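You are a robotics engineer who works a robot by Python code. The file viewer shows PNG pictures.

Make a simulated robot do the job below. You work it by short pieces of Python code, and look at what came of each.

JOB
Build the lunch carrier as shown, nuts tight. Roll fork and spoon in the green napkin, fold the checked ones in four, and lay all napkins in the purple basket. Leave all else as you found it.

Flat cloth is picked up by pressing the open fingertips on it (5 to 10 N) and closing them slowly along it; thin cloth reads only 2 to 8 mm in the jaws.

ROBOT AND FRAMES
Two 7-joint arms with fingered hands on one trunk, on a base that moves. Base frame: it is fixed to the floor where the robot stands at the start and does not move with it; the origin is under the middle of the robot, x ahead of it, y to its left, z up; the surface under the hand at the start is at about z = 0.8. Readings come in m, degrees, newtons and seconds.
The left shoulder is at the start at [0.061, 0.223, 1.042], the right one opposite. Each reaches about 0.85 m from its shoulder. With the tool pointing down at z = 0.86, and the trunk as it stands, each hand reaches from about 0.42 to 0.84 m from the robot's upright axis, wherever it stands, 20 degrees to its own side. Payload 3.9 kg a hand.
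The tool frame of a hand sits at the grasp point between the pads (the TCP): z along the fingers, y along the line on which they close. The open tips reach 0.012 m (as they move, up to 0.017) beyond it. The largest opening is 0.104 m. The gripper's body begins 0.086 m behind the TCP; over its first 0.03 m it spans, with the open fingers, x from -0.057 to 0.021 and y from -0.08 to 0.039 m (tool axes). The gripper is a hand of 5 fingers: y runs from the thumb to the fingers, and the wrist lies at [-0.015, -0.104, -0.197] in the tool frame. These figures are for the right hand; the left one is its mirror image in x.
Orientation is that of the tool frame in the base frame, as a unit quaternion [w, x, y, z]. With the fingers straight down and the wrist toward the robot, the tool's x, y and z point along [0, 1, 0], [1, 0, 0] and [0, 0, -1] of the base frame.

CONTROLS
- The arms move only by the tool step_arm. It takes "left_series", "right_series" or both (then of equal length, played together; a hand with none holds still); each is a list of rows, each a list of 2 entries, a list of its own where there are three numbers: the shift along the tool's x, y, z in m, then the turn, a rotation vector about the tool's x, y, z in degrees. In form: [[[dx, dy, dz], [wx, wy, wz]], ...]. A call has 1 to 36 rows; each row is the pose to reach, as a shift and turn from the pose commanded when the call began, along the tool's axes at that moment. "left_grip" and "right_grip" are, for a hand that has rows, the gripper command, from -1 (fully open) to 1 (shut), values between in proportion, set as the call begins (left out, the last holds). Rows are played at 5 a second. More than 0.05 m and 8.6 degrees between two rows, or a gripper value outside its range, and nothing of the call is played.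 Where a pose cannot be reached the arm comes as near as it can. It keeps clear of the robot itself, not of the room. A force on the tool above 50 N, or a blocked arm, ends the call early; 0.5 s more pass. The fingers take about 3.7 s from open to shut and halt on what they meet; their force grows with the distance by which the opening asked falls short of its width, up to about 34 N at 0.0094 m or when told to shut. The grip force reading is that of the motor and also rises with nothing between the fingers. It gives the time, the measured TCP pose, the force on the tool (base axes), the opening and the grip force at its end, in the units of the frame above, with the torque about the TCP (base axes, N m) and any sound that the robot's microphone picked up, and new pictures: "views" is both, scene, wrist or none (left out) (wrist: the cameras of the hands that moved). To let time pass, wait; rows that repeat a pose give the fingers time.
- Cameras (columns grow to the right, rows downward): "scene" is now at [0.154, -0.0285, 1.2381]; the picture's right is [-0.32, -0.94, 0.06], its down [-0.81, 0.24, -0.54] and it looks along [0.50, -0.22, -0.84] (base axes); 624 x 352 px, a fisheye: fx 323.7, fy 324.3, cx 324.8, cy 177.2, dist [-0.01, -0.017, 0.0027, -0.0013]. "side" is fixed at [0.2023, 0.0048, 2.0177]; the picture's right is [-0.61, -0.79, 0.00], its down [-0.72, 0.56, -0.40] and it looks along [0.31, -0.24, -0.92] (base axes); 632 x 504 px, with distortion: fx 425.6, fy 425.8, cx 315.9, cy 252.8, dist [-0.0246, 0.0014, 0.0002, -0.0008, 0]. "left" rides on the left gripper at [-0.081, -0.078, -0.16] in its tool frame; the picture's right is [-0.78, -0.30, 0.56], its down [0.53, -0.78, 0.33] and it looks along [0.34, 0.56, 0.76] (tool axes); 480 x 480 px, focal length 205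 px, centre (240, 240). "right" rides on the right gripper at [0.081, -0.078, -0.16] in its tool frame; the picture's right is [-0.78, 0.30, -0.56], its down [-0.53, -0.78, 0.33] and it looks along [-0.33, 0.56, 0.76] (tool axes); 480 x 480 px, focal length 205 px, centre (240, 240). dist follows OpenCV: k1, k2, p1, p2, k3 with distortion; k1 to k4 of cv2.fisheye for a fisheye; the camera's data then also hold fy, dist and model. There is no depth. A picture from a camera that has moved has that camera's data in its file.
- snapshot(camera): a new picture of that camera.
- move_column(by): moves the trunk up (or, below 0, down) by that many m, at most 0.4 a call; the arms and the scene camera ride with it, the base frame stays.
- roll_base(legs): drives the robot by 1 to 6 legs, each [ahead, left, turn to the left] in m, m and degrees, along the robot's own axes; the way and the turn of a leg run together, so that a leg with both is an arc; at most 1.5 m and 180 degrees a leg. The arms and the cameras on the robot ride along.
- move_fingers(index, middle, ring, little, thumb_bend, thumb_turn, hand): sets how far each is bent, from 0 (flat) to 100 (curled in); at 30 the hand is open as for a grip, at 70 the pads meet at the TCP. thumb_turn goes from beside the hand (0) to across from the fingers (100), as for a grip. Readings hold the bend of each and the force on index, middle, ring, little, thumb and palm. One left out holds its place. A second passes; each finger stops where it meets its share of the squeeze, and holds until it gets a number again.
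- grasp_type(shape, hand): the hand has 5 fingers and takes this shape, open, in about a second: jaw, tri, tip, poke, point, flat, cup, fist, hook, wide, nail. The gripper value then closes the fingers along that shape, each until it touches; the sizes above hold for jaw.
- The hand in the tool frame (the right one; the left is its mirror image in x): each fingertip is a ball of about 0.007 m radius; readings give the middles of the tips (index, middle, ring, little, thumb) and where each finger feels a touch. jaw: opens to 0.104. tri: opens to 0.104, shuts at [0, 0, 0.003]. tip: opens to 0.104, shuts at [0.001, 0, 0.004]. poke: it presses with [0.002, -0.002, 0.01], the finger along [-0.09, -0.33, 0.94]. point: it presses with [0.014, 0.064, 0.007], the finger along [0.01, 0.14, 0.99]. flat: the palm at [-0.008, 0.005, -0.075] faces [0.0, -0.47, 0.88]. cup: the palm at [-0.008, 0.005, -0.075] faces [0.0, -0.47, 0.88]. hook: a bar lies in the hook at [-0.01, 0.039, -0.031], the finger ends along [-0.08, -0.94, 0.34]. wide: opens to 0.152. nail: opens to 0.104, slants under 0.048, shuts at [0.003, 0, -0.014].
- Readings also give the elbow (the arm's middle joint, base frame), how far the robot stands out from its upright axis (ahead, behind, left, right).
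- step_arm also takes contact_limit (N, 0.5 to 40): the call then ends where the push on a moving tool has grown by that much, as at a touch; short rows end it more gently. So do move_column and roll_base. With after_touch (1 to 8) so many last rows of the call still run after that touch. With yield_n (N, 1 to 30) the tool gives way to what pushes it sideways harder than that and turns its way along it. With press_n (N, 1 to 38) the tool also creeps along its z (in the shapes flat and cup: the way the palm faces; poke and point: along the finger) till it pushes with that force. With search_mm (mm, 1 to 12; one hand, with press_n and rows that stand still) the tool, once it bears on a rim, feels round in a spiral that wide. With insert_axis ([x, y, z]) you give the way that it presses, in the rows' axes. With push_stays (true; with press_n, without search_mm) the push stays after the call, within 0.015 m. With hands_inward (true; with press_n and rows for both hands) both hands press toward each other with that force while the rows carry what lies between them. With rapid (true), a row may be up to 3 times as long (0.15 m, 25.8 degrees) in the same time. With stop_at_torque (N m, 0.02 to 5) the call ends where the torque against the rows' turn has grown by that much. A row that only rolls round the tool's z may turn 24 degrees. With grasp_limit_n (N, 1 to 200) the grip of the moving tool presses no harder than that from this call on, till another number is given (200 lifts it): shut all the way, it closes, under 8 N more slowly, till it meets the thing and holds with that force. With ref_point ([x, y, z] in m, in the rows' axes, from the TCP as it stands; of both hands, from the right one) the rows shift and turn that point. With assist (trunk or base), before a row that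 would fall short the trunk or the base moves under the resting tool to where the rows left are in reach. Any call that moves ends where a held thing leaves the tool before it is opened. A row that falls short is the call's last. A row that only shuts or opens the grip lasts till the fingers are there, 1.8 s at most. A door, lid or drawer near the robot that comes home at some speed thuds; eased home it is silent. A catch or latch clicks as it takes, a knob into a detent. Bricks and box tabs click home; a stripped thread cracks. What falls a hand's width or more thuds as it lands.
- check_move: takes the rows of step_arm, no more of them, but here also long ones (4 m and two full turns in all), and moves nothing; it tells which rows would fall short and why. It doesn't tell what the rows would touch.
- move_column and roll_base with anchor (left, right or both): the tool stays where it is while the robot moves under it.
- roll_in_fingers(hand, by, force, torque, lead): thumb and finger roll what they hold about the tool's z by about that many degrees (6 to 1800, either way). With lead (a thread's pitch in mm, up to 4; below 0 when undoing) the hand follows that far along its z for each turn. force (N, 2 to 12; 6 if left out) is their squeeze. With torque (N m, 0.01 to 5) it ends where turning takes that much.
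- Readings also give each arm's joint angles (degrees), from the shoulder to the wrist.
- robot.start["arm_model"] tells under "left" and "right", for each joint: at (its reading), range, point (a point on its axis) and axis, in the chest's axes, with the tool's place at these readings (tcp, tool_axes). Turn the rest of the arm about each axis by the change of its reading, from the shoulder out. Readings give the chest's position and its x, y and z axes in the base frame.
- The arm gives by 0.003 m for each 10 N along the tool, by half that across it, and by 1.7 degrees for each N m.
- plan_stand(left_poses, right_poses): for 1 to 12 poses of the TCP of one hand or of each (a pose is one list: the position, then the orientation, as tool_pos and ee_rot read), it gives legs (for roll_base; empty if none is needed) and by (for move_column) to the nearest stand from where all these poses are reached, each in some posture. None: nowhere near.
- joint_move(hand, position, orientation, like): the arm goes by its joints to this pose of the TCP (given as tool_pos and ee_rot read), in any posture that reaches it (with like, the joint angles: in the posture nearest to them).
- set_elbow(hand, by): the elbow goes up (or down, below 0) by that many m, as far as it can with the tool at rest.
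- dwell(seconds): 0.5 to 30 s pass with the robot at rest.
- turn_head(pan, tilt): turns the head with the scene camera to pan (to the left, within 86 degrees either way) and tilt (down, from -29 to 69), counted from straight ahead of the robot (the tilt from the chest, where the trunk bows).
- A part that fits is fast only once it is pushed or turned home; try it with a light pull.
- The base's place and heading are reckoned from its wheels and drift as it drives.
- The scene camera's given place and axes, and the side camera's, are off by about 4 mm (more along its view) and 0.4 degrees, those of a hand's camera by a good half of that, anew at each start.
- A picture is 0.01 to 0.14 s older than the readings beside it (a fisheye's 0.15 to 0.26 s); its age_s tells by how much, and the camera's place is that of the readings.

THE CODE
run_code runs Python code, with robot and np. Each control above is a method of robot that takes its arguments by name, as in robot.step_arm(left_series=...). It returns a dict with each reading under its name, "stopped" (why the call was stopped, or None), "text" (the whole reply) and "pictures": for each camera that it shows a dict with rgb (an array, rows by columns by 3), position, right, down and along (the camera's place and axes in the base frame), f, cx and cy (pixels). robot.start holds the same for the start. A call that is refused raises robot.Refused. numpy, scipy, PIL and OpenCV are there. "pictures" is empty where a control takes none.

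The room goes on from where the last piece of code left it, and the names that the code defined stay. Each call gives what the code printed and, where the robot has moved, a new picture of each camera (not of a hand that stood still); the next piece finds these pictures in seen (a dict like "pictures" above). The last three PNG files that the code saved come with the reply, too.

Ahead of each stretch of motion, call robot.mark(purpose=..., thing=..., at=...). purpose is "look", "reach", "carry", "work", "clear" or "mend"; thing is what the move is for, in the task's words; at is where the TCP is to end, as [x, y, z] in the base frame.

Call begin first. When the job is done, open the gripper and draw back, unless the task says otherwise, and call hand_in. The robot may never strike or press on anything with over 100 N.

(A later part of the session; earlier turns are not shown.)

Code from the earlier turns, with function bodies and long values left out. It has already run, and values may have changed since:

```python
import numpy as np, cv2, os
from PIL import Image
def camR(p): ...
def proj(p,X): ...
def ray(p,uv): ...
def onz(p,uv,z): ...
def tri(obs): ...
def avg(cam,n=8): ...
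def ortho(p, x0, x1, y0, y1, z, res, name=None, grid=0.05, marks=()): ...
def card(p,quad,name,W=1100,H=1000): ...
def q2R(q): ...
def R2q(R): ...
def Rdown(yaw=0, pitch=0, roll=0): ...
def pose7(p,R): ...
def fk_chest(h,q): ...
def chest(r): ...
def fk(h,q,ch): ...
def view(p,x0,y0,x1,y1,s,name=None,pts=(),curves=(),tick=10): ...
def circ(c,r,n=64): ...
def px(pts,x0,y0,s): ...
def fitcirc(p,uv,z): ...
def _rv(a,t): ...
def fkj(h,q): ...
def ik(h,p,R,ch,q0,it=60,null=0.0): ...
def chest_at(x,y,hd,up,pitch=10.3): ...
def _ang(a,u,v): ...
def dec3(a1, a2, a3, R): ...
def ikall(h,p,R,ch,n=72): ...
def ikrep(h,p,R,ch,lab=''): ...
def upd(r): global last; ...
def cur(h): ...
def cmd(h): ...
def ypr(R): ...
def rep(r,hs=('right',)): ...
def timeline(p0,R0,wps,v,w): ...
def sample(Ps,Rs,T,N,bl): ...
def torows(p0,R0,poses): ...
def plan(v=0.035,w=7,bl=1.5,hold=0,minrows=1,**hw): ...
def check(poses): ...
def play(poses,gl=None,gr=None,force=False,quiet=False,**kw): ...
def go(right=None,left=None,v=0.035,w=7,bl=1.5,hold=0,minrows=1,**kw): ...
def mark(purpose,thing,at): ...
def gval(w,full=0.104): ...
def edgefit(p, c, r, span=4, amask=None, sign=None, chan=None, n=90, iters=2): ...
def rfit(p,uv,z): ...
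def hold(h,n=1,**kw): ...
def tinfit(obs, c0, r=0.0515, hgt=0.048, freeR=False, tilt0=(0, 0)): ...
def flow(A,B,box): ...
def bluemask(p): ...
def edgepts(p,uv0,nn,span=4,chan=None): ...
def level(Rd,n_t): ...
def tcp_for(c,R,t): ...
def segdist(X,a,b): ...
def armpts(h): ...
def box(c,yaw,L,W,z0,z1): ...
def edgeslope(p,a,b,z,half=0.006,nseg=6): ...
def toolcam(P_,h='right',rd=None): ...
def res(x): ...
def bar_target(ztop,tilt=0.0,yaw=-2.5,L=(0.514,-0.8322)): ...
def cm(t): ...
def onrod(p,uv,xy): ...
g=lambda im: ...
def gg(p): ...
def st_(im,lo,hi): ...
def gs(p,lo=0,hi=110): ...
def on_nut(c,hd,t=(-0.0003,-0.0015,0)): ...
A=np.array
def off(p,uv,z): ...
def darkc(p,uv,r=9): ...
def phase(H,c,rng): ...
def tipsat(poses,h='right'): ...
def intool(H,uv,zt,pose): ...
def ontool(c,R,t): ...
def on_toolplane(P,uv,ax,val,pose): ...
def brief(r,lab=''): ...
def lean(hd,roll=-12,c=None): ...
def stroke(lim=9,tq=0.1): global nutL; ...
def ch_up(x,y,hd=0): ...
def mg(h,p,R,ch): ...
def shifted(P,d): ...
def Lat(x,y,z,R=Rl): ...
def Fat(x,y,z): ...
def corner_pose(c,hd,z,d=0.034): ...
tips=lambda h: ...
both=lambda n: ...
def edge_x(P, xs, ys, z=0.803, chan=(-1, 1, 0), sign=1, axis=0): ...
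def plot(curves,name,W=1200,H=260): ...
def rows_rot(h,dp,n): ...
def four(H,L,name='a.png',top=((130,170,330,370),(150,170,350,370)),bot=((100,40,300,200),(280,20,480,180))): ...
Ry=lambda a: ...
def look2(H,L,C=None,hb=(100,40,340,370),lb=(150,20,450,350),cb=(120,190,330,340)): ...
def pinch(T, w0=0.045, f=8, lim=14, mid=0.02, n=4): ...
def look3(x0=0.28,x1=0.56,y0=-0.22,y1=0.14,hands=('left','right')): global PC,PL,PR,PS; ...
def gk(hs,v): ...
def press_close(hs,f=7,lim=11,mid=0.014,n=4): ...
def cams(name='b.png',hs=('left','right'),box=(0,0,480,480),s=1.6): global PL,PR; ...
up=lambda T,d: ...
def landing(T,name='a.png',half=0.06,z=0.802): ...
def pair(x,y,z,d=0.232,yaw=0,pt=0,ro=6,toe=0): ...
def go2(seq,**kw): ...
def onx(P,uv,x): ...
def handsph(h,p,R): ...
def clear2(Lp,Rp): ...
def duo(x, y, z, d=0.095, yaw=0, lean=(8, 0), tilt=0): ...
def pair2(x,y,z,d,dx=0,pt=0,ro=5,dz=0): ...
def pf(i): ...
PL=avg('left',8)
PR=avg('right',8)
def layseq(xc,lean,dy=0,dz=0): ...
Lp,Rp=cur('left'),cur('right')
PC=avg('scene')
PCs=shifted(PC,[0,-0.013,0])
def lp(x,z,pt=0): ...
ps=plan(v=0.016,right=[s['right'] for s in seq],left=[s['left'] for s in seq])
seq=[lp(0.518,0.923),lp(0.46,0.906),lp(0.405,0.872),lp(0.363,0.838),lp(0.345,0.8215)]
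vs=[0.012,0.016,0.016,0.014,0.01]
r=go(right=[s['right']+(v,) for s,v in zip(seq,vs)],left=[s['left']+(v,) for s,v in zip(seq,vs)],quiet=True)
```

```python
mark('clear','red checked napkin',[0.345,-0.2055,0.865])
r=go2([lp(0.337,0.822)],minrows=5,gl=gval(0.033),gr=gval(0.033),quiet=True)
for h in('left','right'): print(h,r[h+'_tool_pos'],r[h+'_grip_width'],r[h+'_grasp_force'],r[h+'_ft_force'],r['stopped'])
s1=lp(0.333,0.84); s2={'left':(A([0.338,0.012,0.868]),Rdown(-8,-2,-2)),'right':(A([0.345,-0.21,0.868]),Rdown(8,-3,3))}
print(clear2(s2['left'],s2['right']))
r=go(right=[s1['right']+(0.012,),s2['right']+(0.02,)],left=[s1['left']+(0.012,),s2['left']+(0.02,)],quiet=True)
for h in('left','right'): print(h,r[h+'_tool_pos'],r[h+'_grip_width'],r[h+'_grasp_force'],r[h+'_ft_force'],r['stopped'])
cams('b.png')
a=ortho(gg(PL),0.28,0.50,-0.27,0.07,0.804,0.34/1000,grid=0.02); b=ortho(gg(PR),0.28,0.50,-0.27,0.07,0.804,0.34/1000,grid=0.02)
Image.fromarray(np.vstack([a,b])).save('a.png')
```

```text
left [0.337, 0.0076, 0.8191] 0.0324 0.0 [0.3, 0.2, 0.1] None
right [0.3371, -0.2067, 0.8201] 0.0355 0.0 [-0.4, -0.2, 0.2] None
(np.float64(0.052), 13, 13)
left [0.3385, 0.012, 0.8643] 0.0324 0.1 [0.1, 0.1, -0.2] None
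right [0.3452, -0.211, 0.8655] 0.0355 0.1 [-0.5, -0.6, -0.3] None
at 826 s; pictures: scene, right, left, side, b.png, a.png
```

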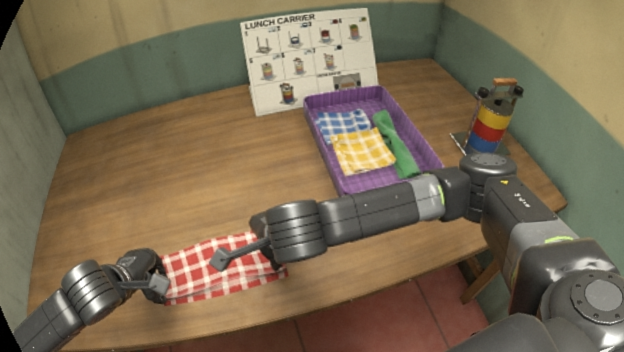

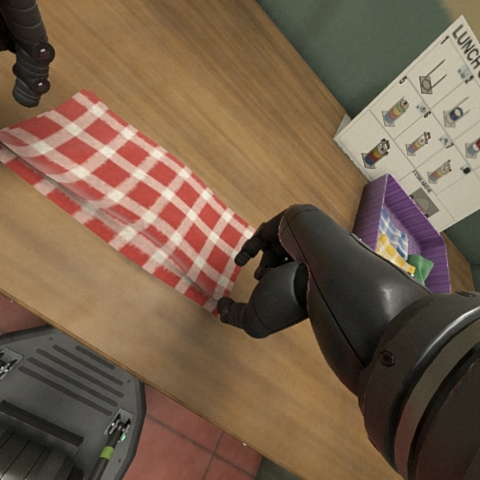

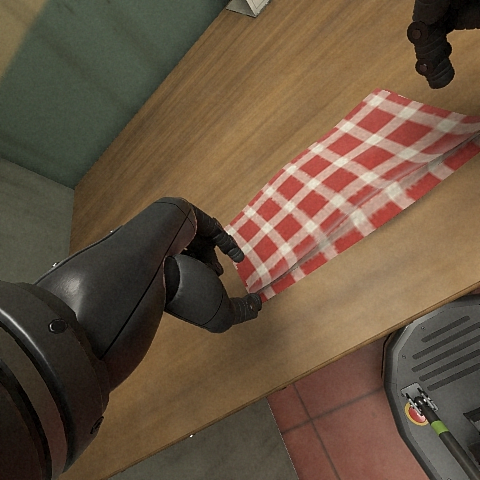

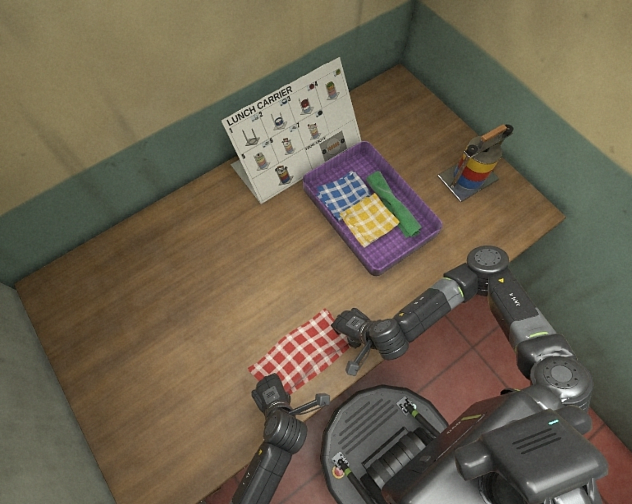

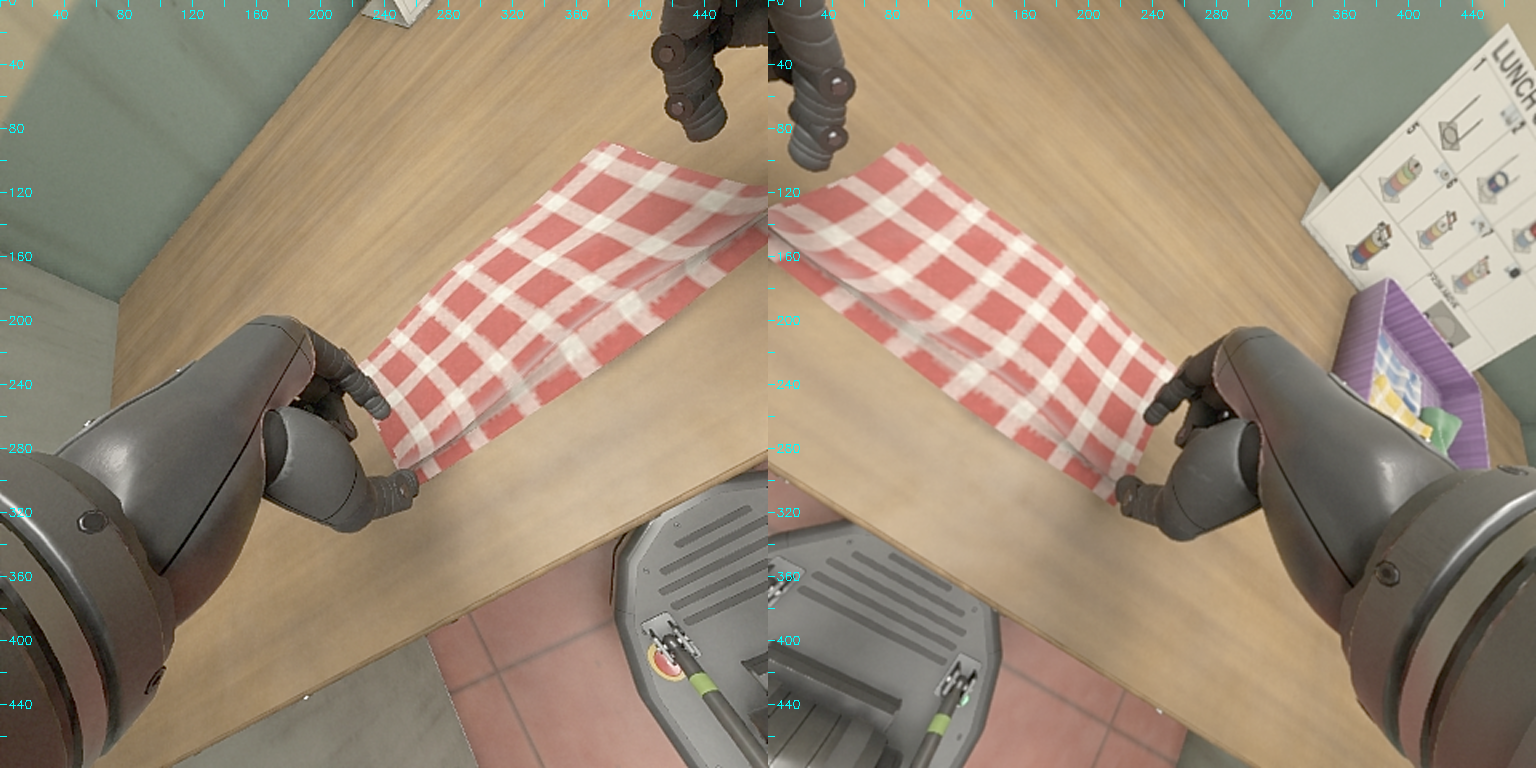

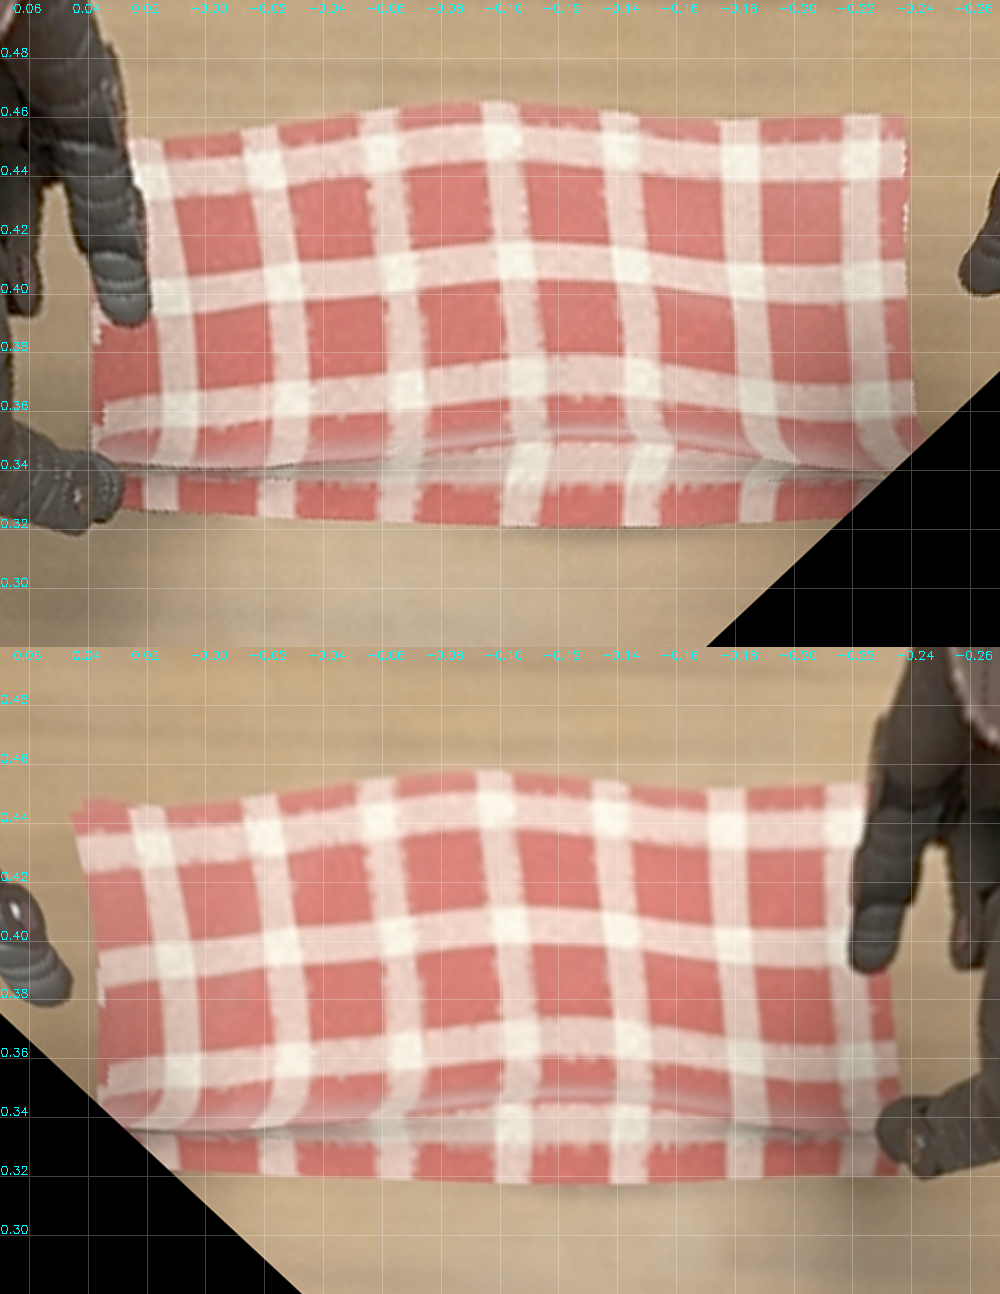

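```python
TL=(A([0.340,-0.1005,0.8165]),Rdown(-88,0.1,9)); TR=(A([0.432,-0.096,0.8165]),Rdown(92,-1.0,0))
print(clear2(TL,TR))
wl=[(A([0.335,-0.01,0.868]),Rdown(-45,-1,5)),(A([0.333,-0.06,0.86]),Rdown(-78,0,9)),up(TL,0.027)+(0.015,)]
wr=[(A([0.40,-0.19,0.868]),Rdown(48,-2,2)),(A([0.437,-0.14,0.86]),Rdown(82,-1,0)),up(TR,0.027)+(0.015,)]
ps=plan(v=0.03,w=7.5,left=wl,right=wr); print(len(ps['left']),check(ps))
print([float(clear2(a,b)[0]) for a,b in zip(ps['left'],ps['right'])])
```

```text
(np.float64(0.032), 5, 7)
15 every row is in reach
[0.056, 0.067, 0.082, 0.099, 0.118, 0.111, 0.1, 0.088, 0.077, 0.063, 0.048, 0.035, 0.029, 0.03, 0.032]
at 826 s; pictures: scene, side
```

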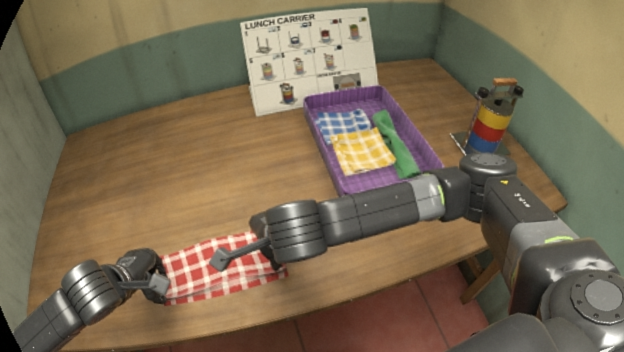

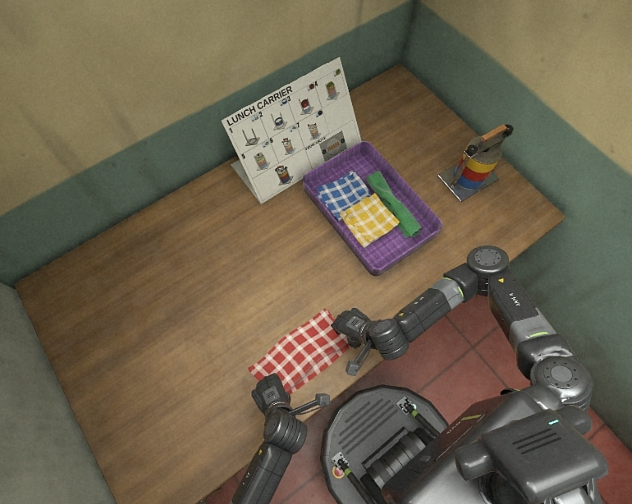

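```python
mark('reach','red checked napkin: pinch across its middle',TR[0])
r=play(ps,quiet=True)
for h in('left','right'): print(h,r[h+'_tool_pos'],np.round(ypr(cur(h)[1]),1),r[h+'_grip_width'],r[h+'_ft_force'],r['stopped'],r[h+'_elbow'])
cams('b.png')
m=[(T[0][0],T[0][1]+d,0.007) for T in(TL,TR) for d in(-0.026,0.026)]
a=ortho(gg(PL),0.28,0.50,-0.27,0.07,0.804,0.34/1000,grid=0.02,marks=m); b=ortho(gg(PR),0.28,0.50,-0.27,0.07,0.804,0.34/1000,grid=0.02,marks=m)
Image.fromarray(np.vstack([a,b])).save('a.png')
```

```text
left [0.3401, -0.1, 0.8407] [-87.6   0.3   9.1] 0.0324 [0.5, 0.2, 0.0] None [0.178, 0.272, 1.062]
right [0.4324, -0.0971, 0.8405] [92.1 -1.3  0.5] 0.0355 [-0.8, -0.2, 0.3] None [0.288, -0.448, 1.091]
at 830 s; pictures: scene, right, left, side, b.png, a.png
```

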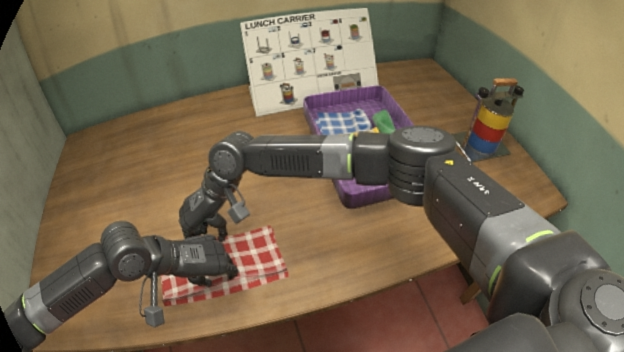

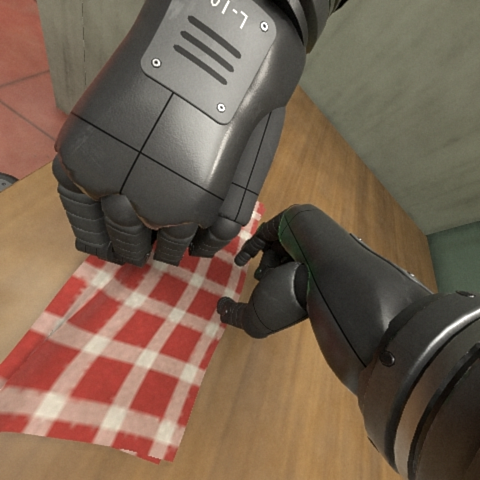

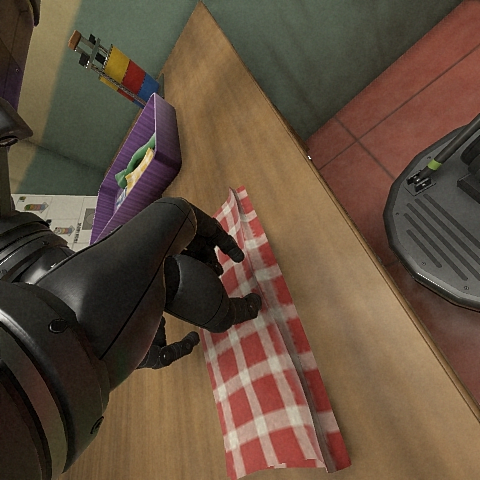

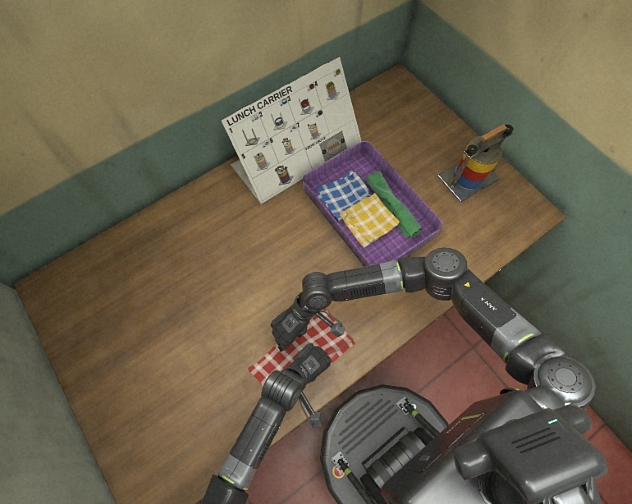

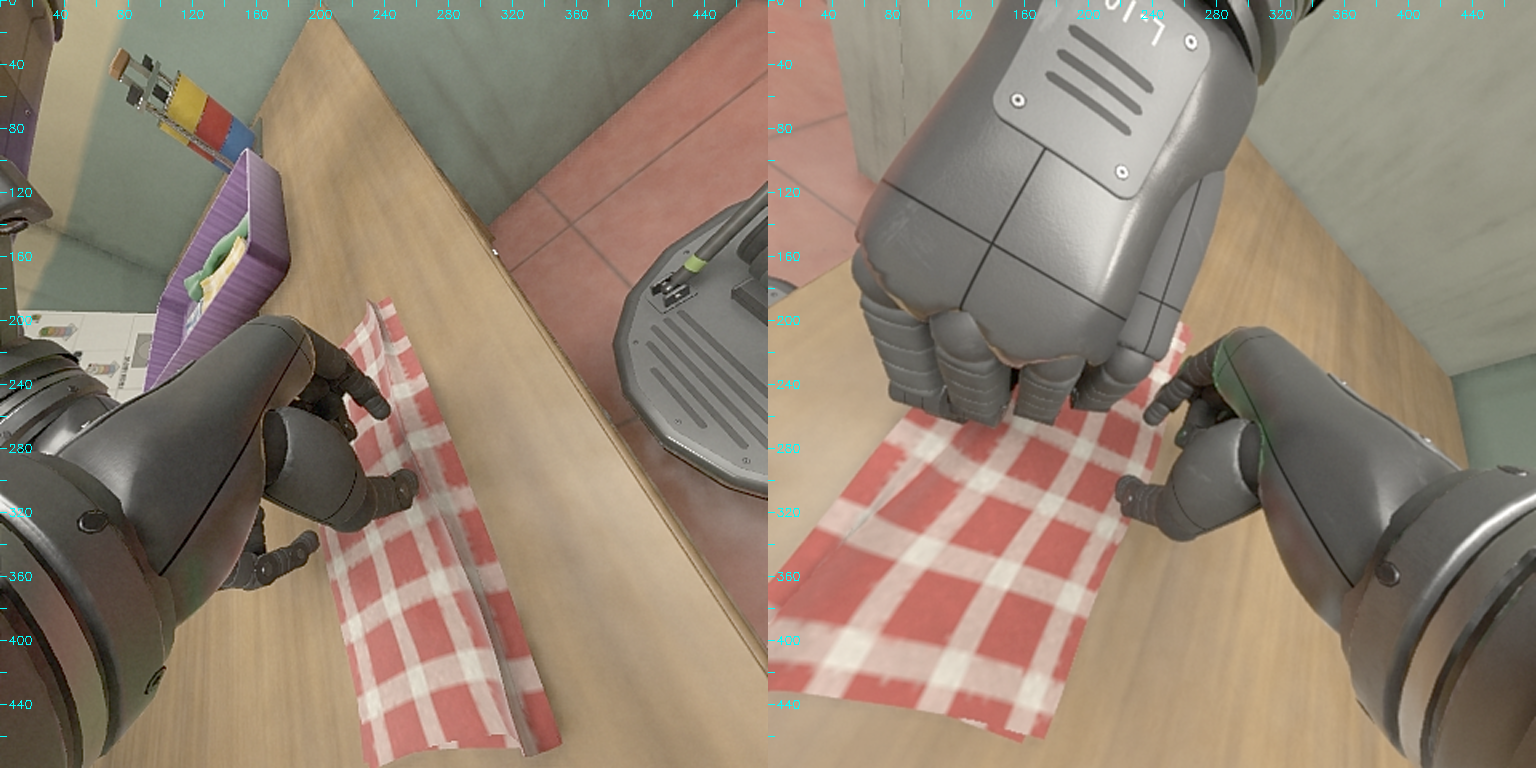

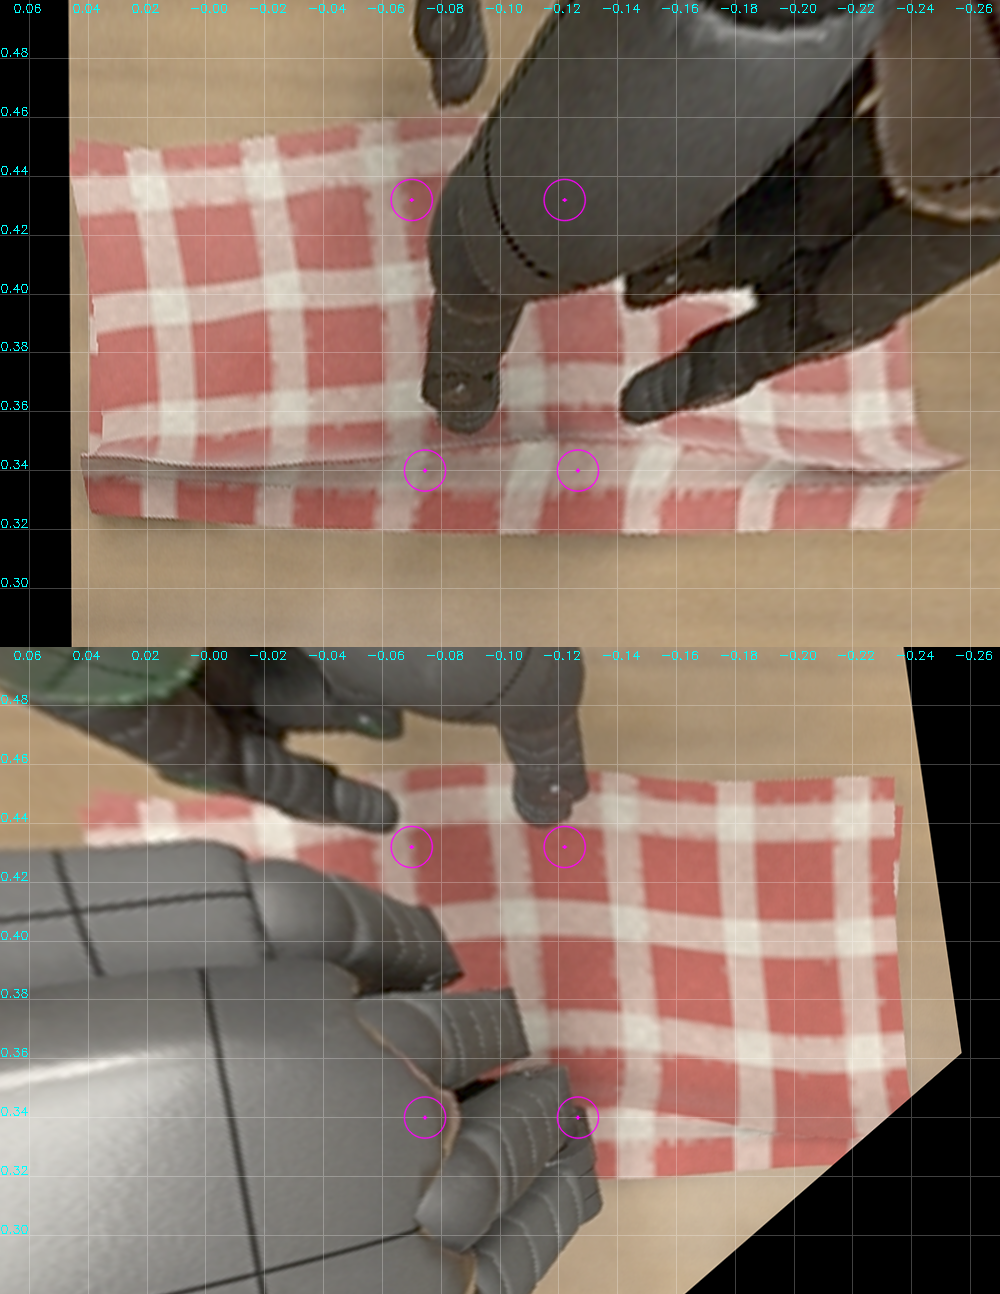

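```python
TL=(A([0.3425,-0.1005,0.818]),Rdown(-88.3,-0.2,9)); TR=(A([0.432,-0.0955,0.818]),Rdown(92,-0.8,-0.4))
print(clear2(TL,TR))
r=go(left=[TL],right=[TR],v=0.01,gl=gval(0.039),gr=gval(0.039),quiet=True)
for h in('left','right'): print(h,r[h+'_tool_pos'],np.round(ypr(cur(h)[1]),1),r[h+'_grip_width'],r[h+'_ft_force'],r['stopped'])
mark('work','red checked napkin: fold in four',[0.432,-0.096,0.811])
r=press_close(['left','right'],f=8,lim=12)
cams('b.png',box=(100,160,360,420),s=3)
```

```text
(np.float64(0.03), 5, 7)
left [0.3427, -0.1003, 0.8154] [-88.2  -0.1   9.2] 0.0374 [0.7, 0.1, -0.3] None
right [0.4325, -0.0968, 0.8147] [91.9 -1.   0. ] 0.0402 [-0.9, -0.5, 0.2] None
left press [0.3433, -0.1011, 0.8124] [-0.6, 0.7, 9.4] [1.6, 0.0, 0.1, 0.0, 0.9, 0.1] 0.039 [0.0001, 0.0263, 0.0041] [0.001, -0.028, 0.0035]
right press [0.432, -0.0957, 0.8126] [-0.3, -0.3, 9.0] [0.2, 0.1, 0.0, 0.1, 0.0, 0.0] 0.0374 [-0.0002, 0.0267, 0.0043] [0.0002, -0.0281, 0.0025]
left shut 835.0 [0.3448, -0.1009, 0.8117] [1.0, 0.4, 6.2] w 0.0097 gf 12.0 [-0.0011, 0.0068, 0.0017] [0.0014, -0.0091, 0.0022]
right shut 835.0 [0.432, -0.0956, 0.8113] [-0.2, -0.4, 5.1] w 0.0109 gf 12.2 [0.0022, 0.0068, 0.0026] [0.001, -0.0079, 0.001]
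at 835 s; pictures: scene, right, left, side, b.png
```

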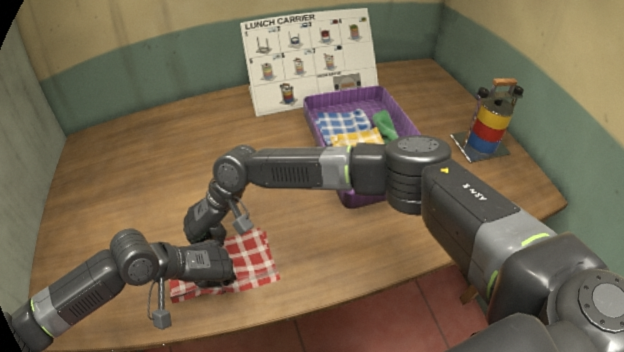

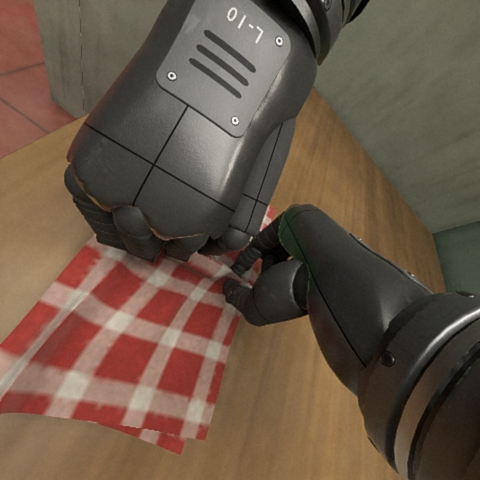

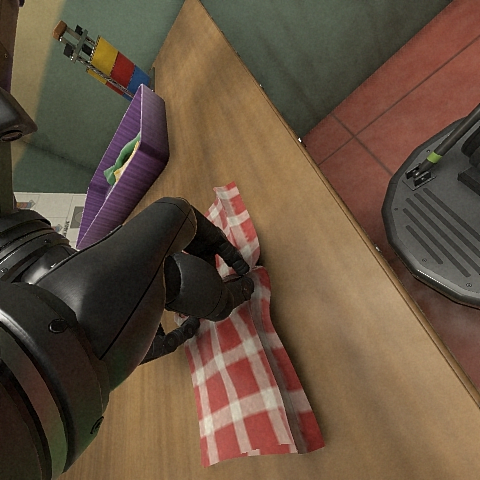

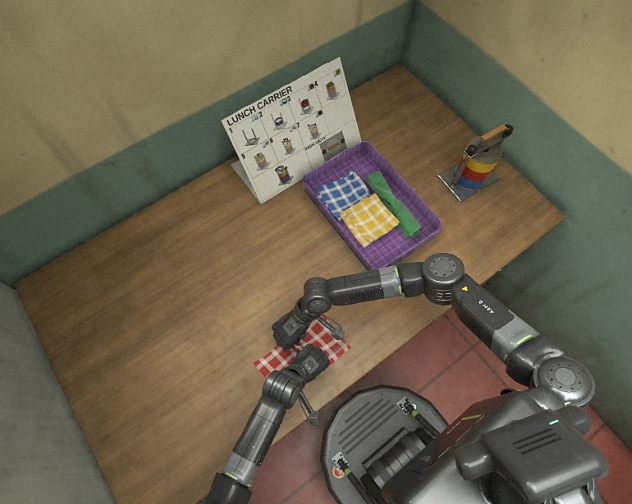

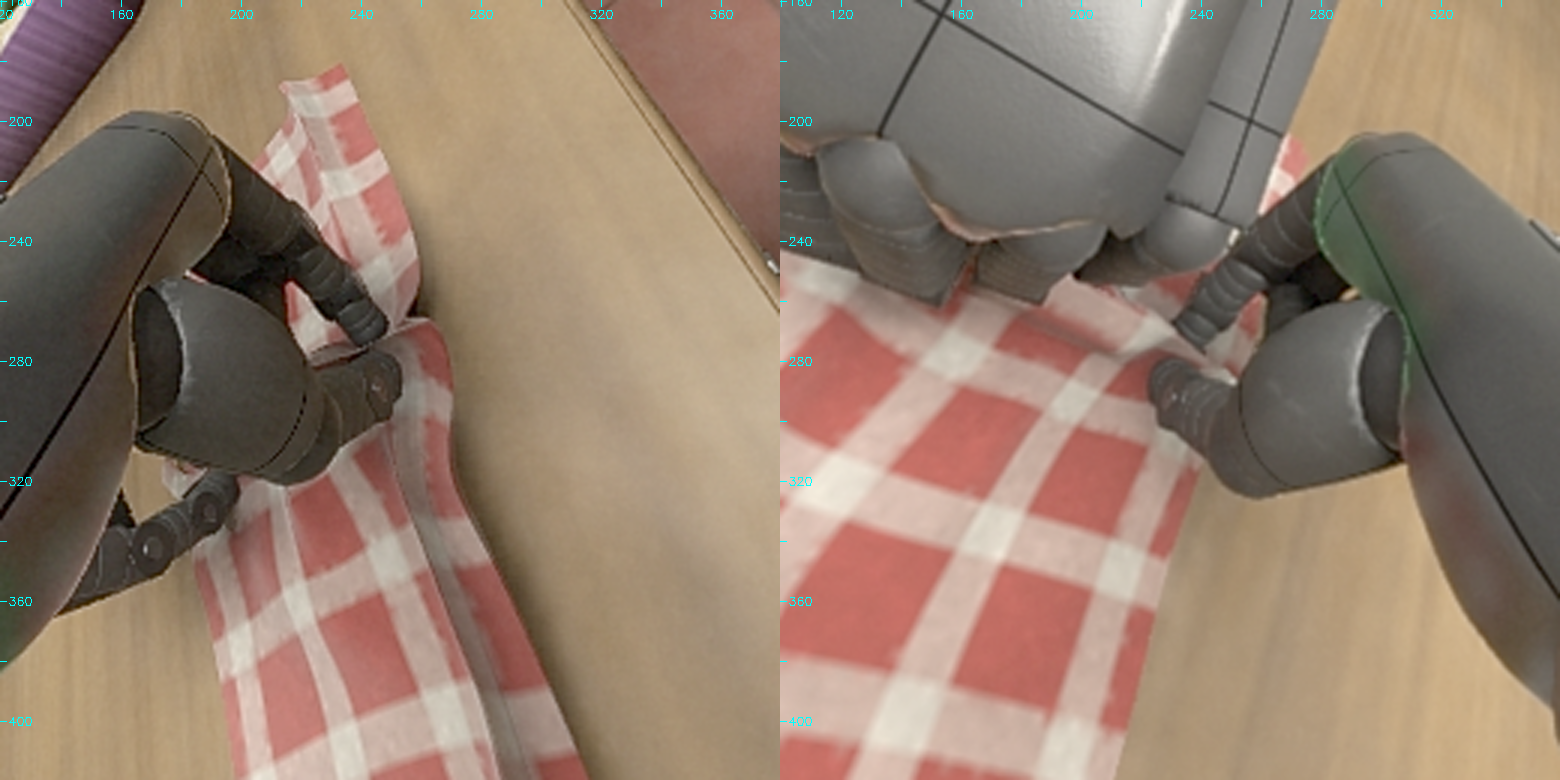

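```python
Lp,Rp=cur('left'),cur('right')
r=go(left=[up(Lp,0.012)+(0.004,),up(Lp,0.045)+(0.010,)],right=[up(Rp,0.012)+(0.004,),up(Rp,0.045)+(0.010,)],quiet=True)
for h in('left','right'): print(h,r[h+'_tool_pos'],r[h+'_grip_width'],r[h+'_grasp_force'],r[h+'_ft_force'],r['stopped'])
cams('b.png',box=(0,140,360,480),s=2.2)
PC=avg('scene'); PS=avg('side')
Image.fromarray(np.hstack([view(gg(PC),150,200,310,330,5),view(gg(PS),230,290,390,420,5)])).save('a.png')
```

```text
left [0.3436, -0.0999, 0.8533] 0.0094 5.7 [0.8, 0.2, -0.2] None
right [0.4323, -0.0967, 0.8537] 0.0094 12.1 [-0.7, -0.1, -0.3] None
at 837 s; pictures: scene, right, left, side, b.png, a.png
```

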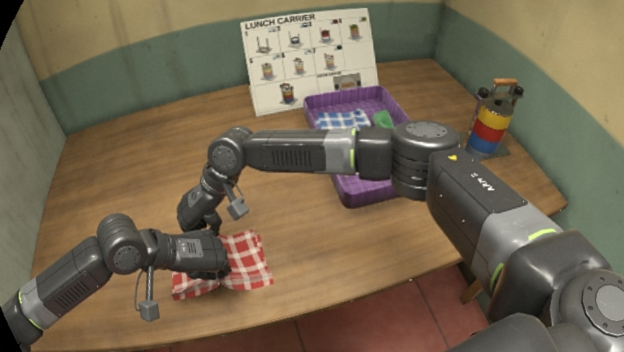

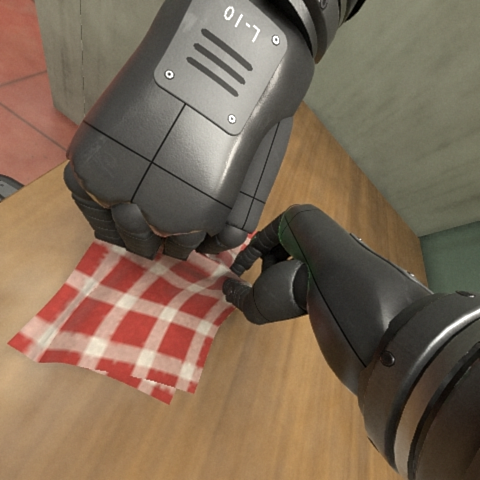

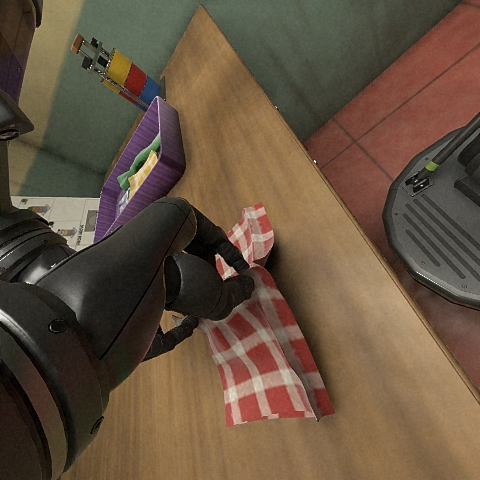

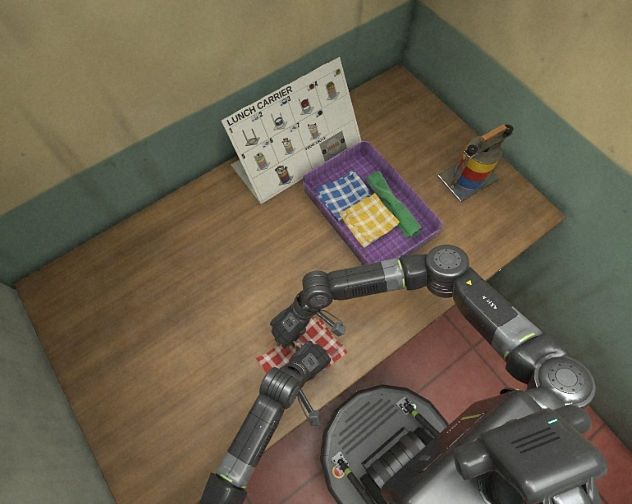

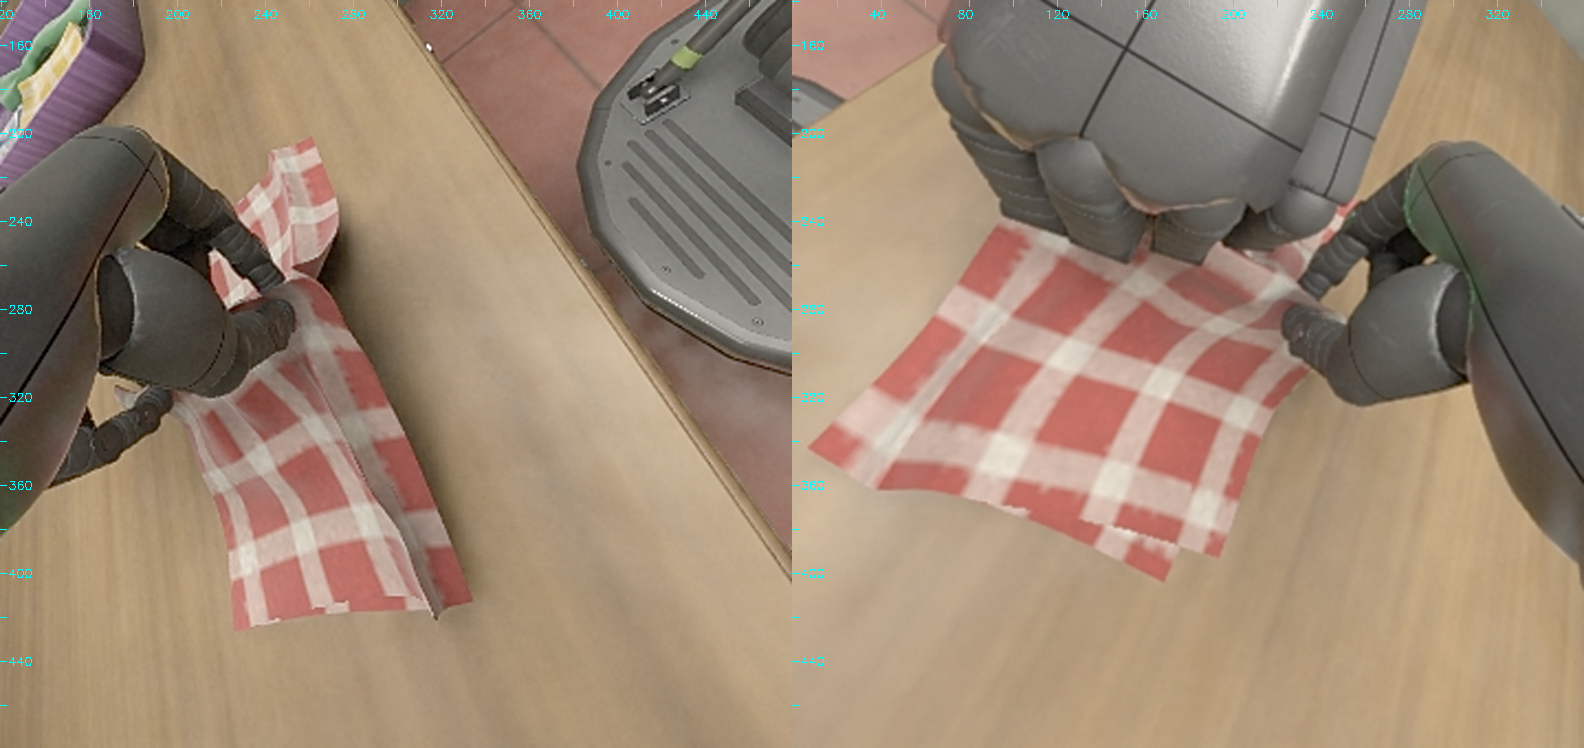

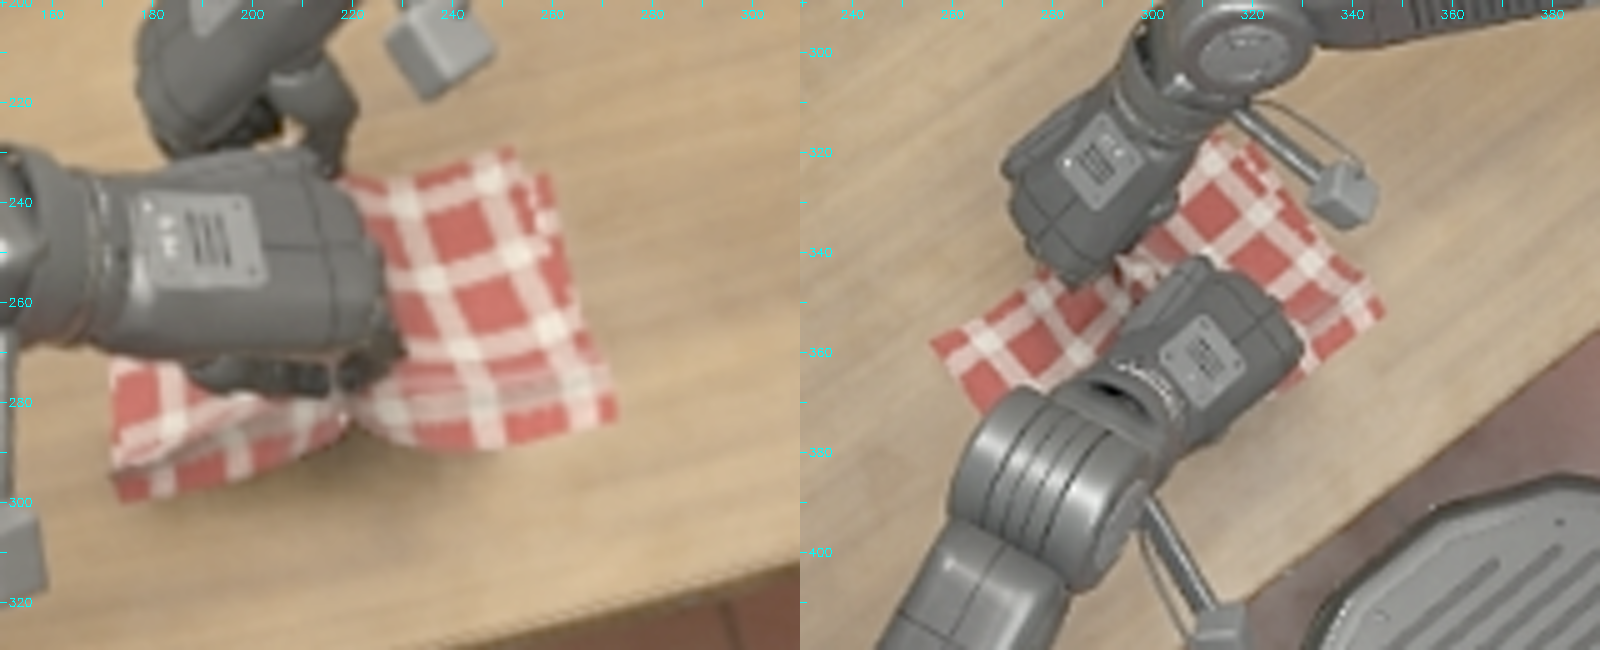

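```python
RL,RR=cmd('left')[1],cmd('right')[1]
r=go(left=[(A([0.352,-0.101,0.905]),RL)],right=[(A([0.4405,-0.0965,0.905]),RR)],v=0.016,quiet=True)
for h in('left','right'): print(h,r[h+'_tool_pos'],r[h+'_grip_width'],r[h+'_grasp_force'],r[h+'_ft_force'],r['stopped'])
cams('b.png',box=(0,140,360,480),s=2.2)
PC=avg('scene'); PS=avg('side')
Image.fromarray(np.hstack([view(gg(PC),150,200,310,330,5),view(gg(PS),230,290,390,420,5)])).save('a.png')
```

```text
left [0.3511, -0.1006, 0.9014] 0.0094 5.2 [1.1, 0.2, -0.4] None
right [0.4407, -0.098, 0.9023] 0.0094 12.0 [-1.1, -0.4, -0.3] None
at 839 s; pictures: scene, right, left, side, b.png, a.png
```

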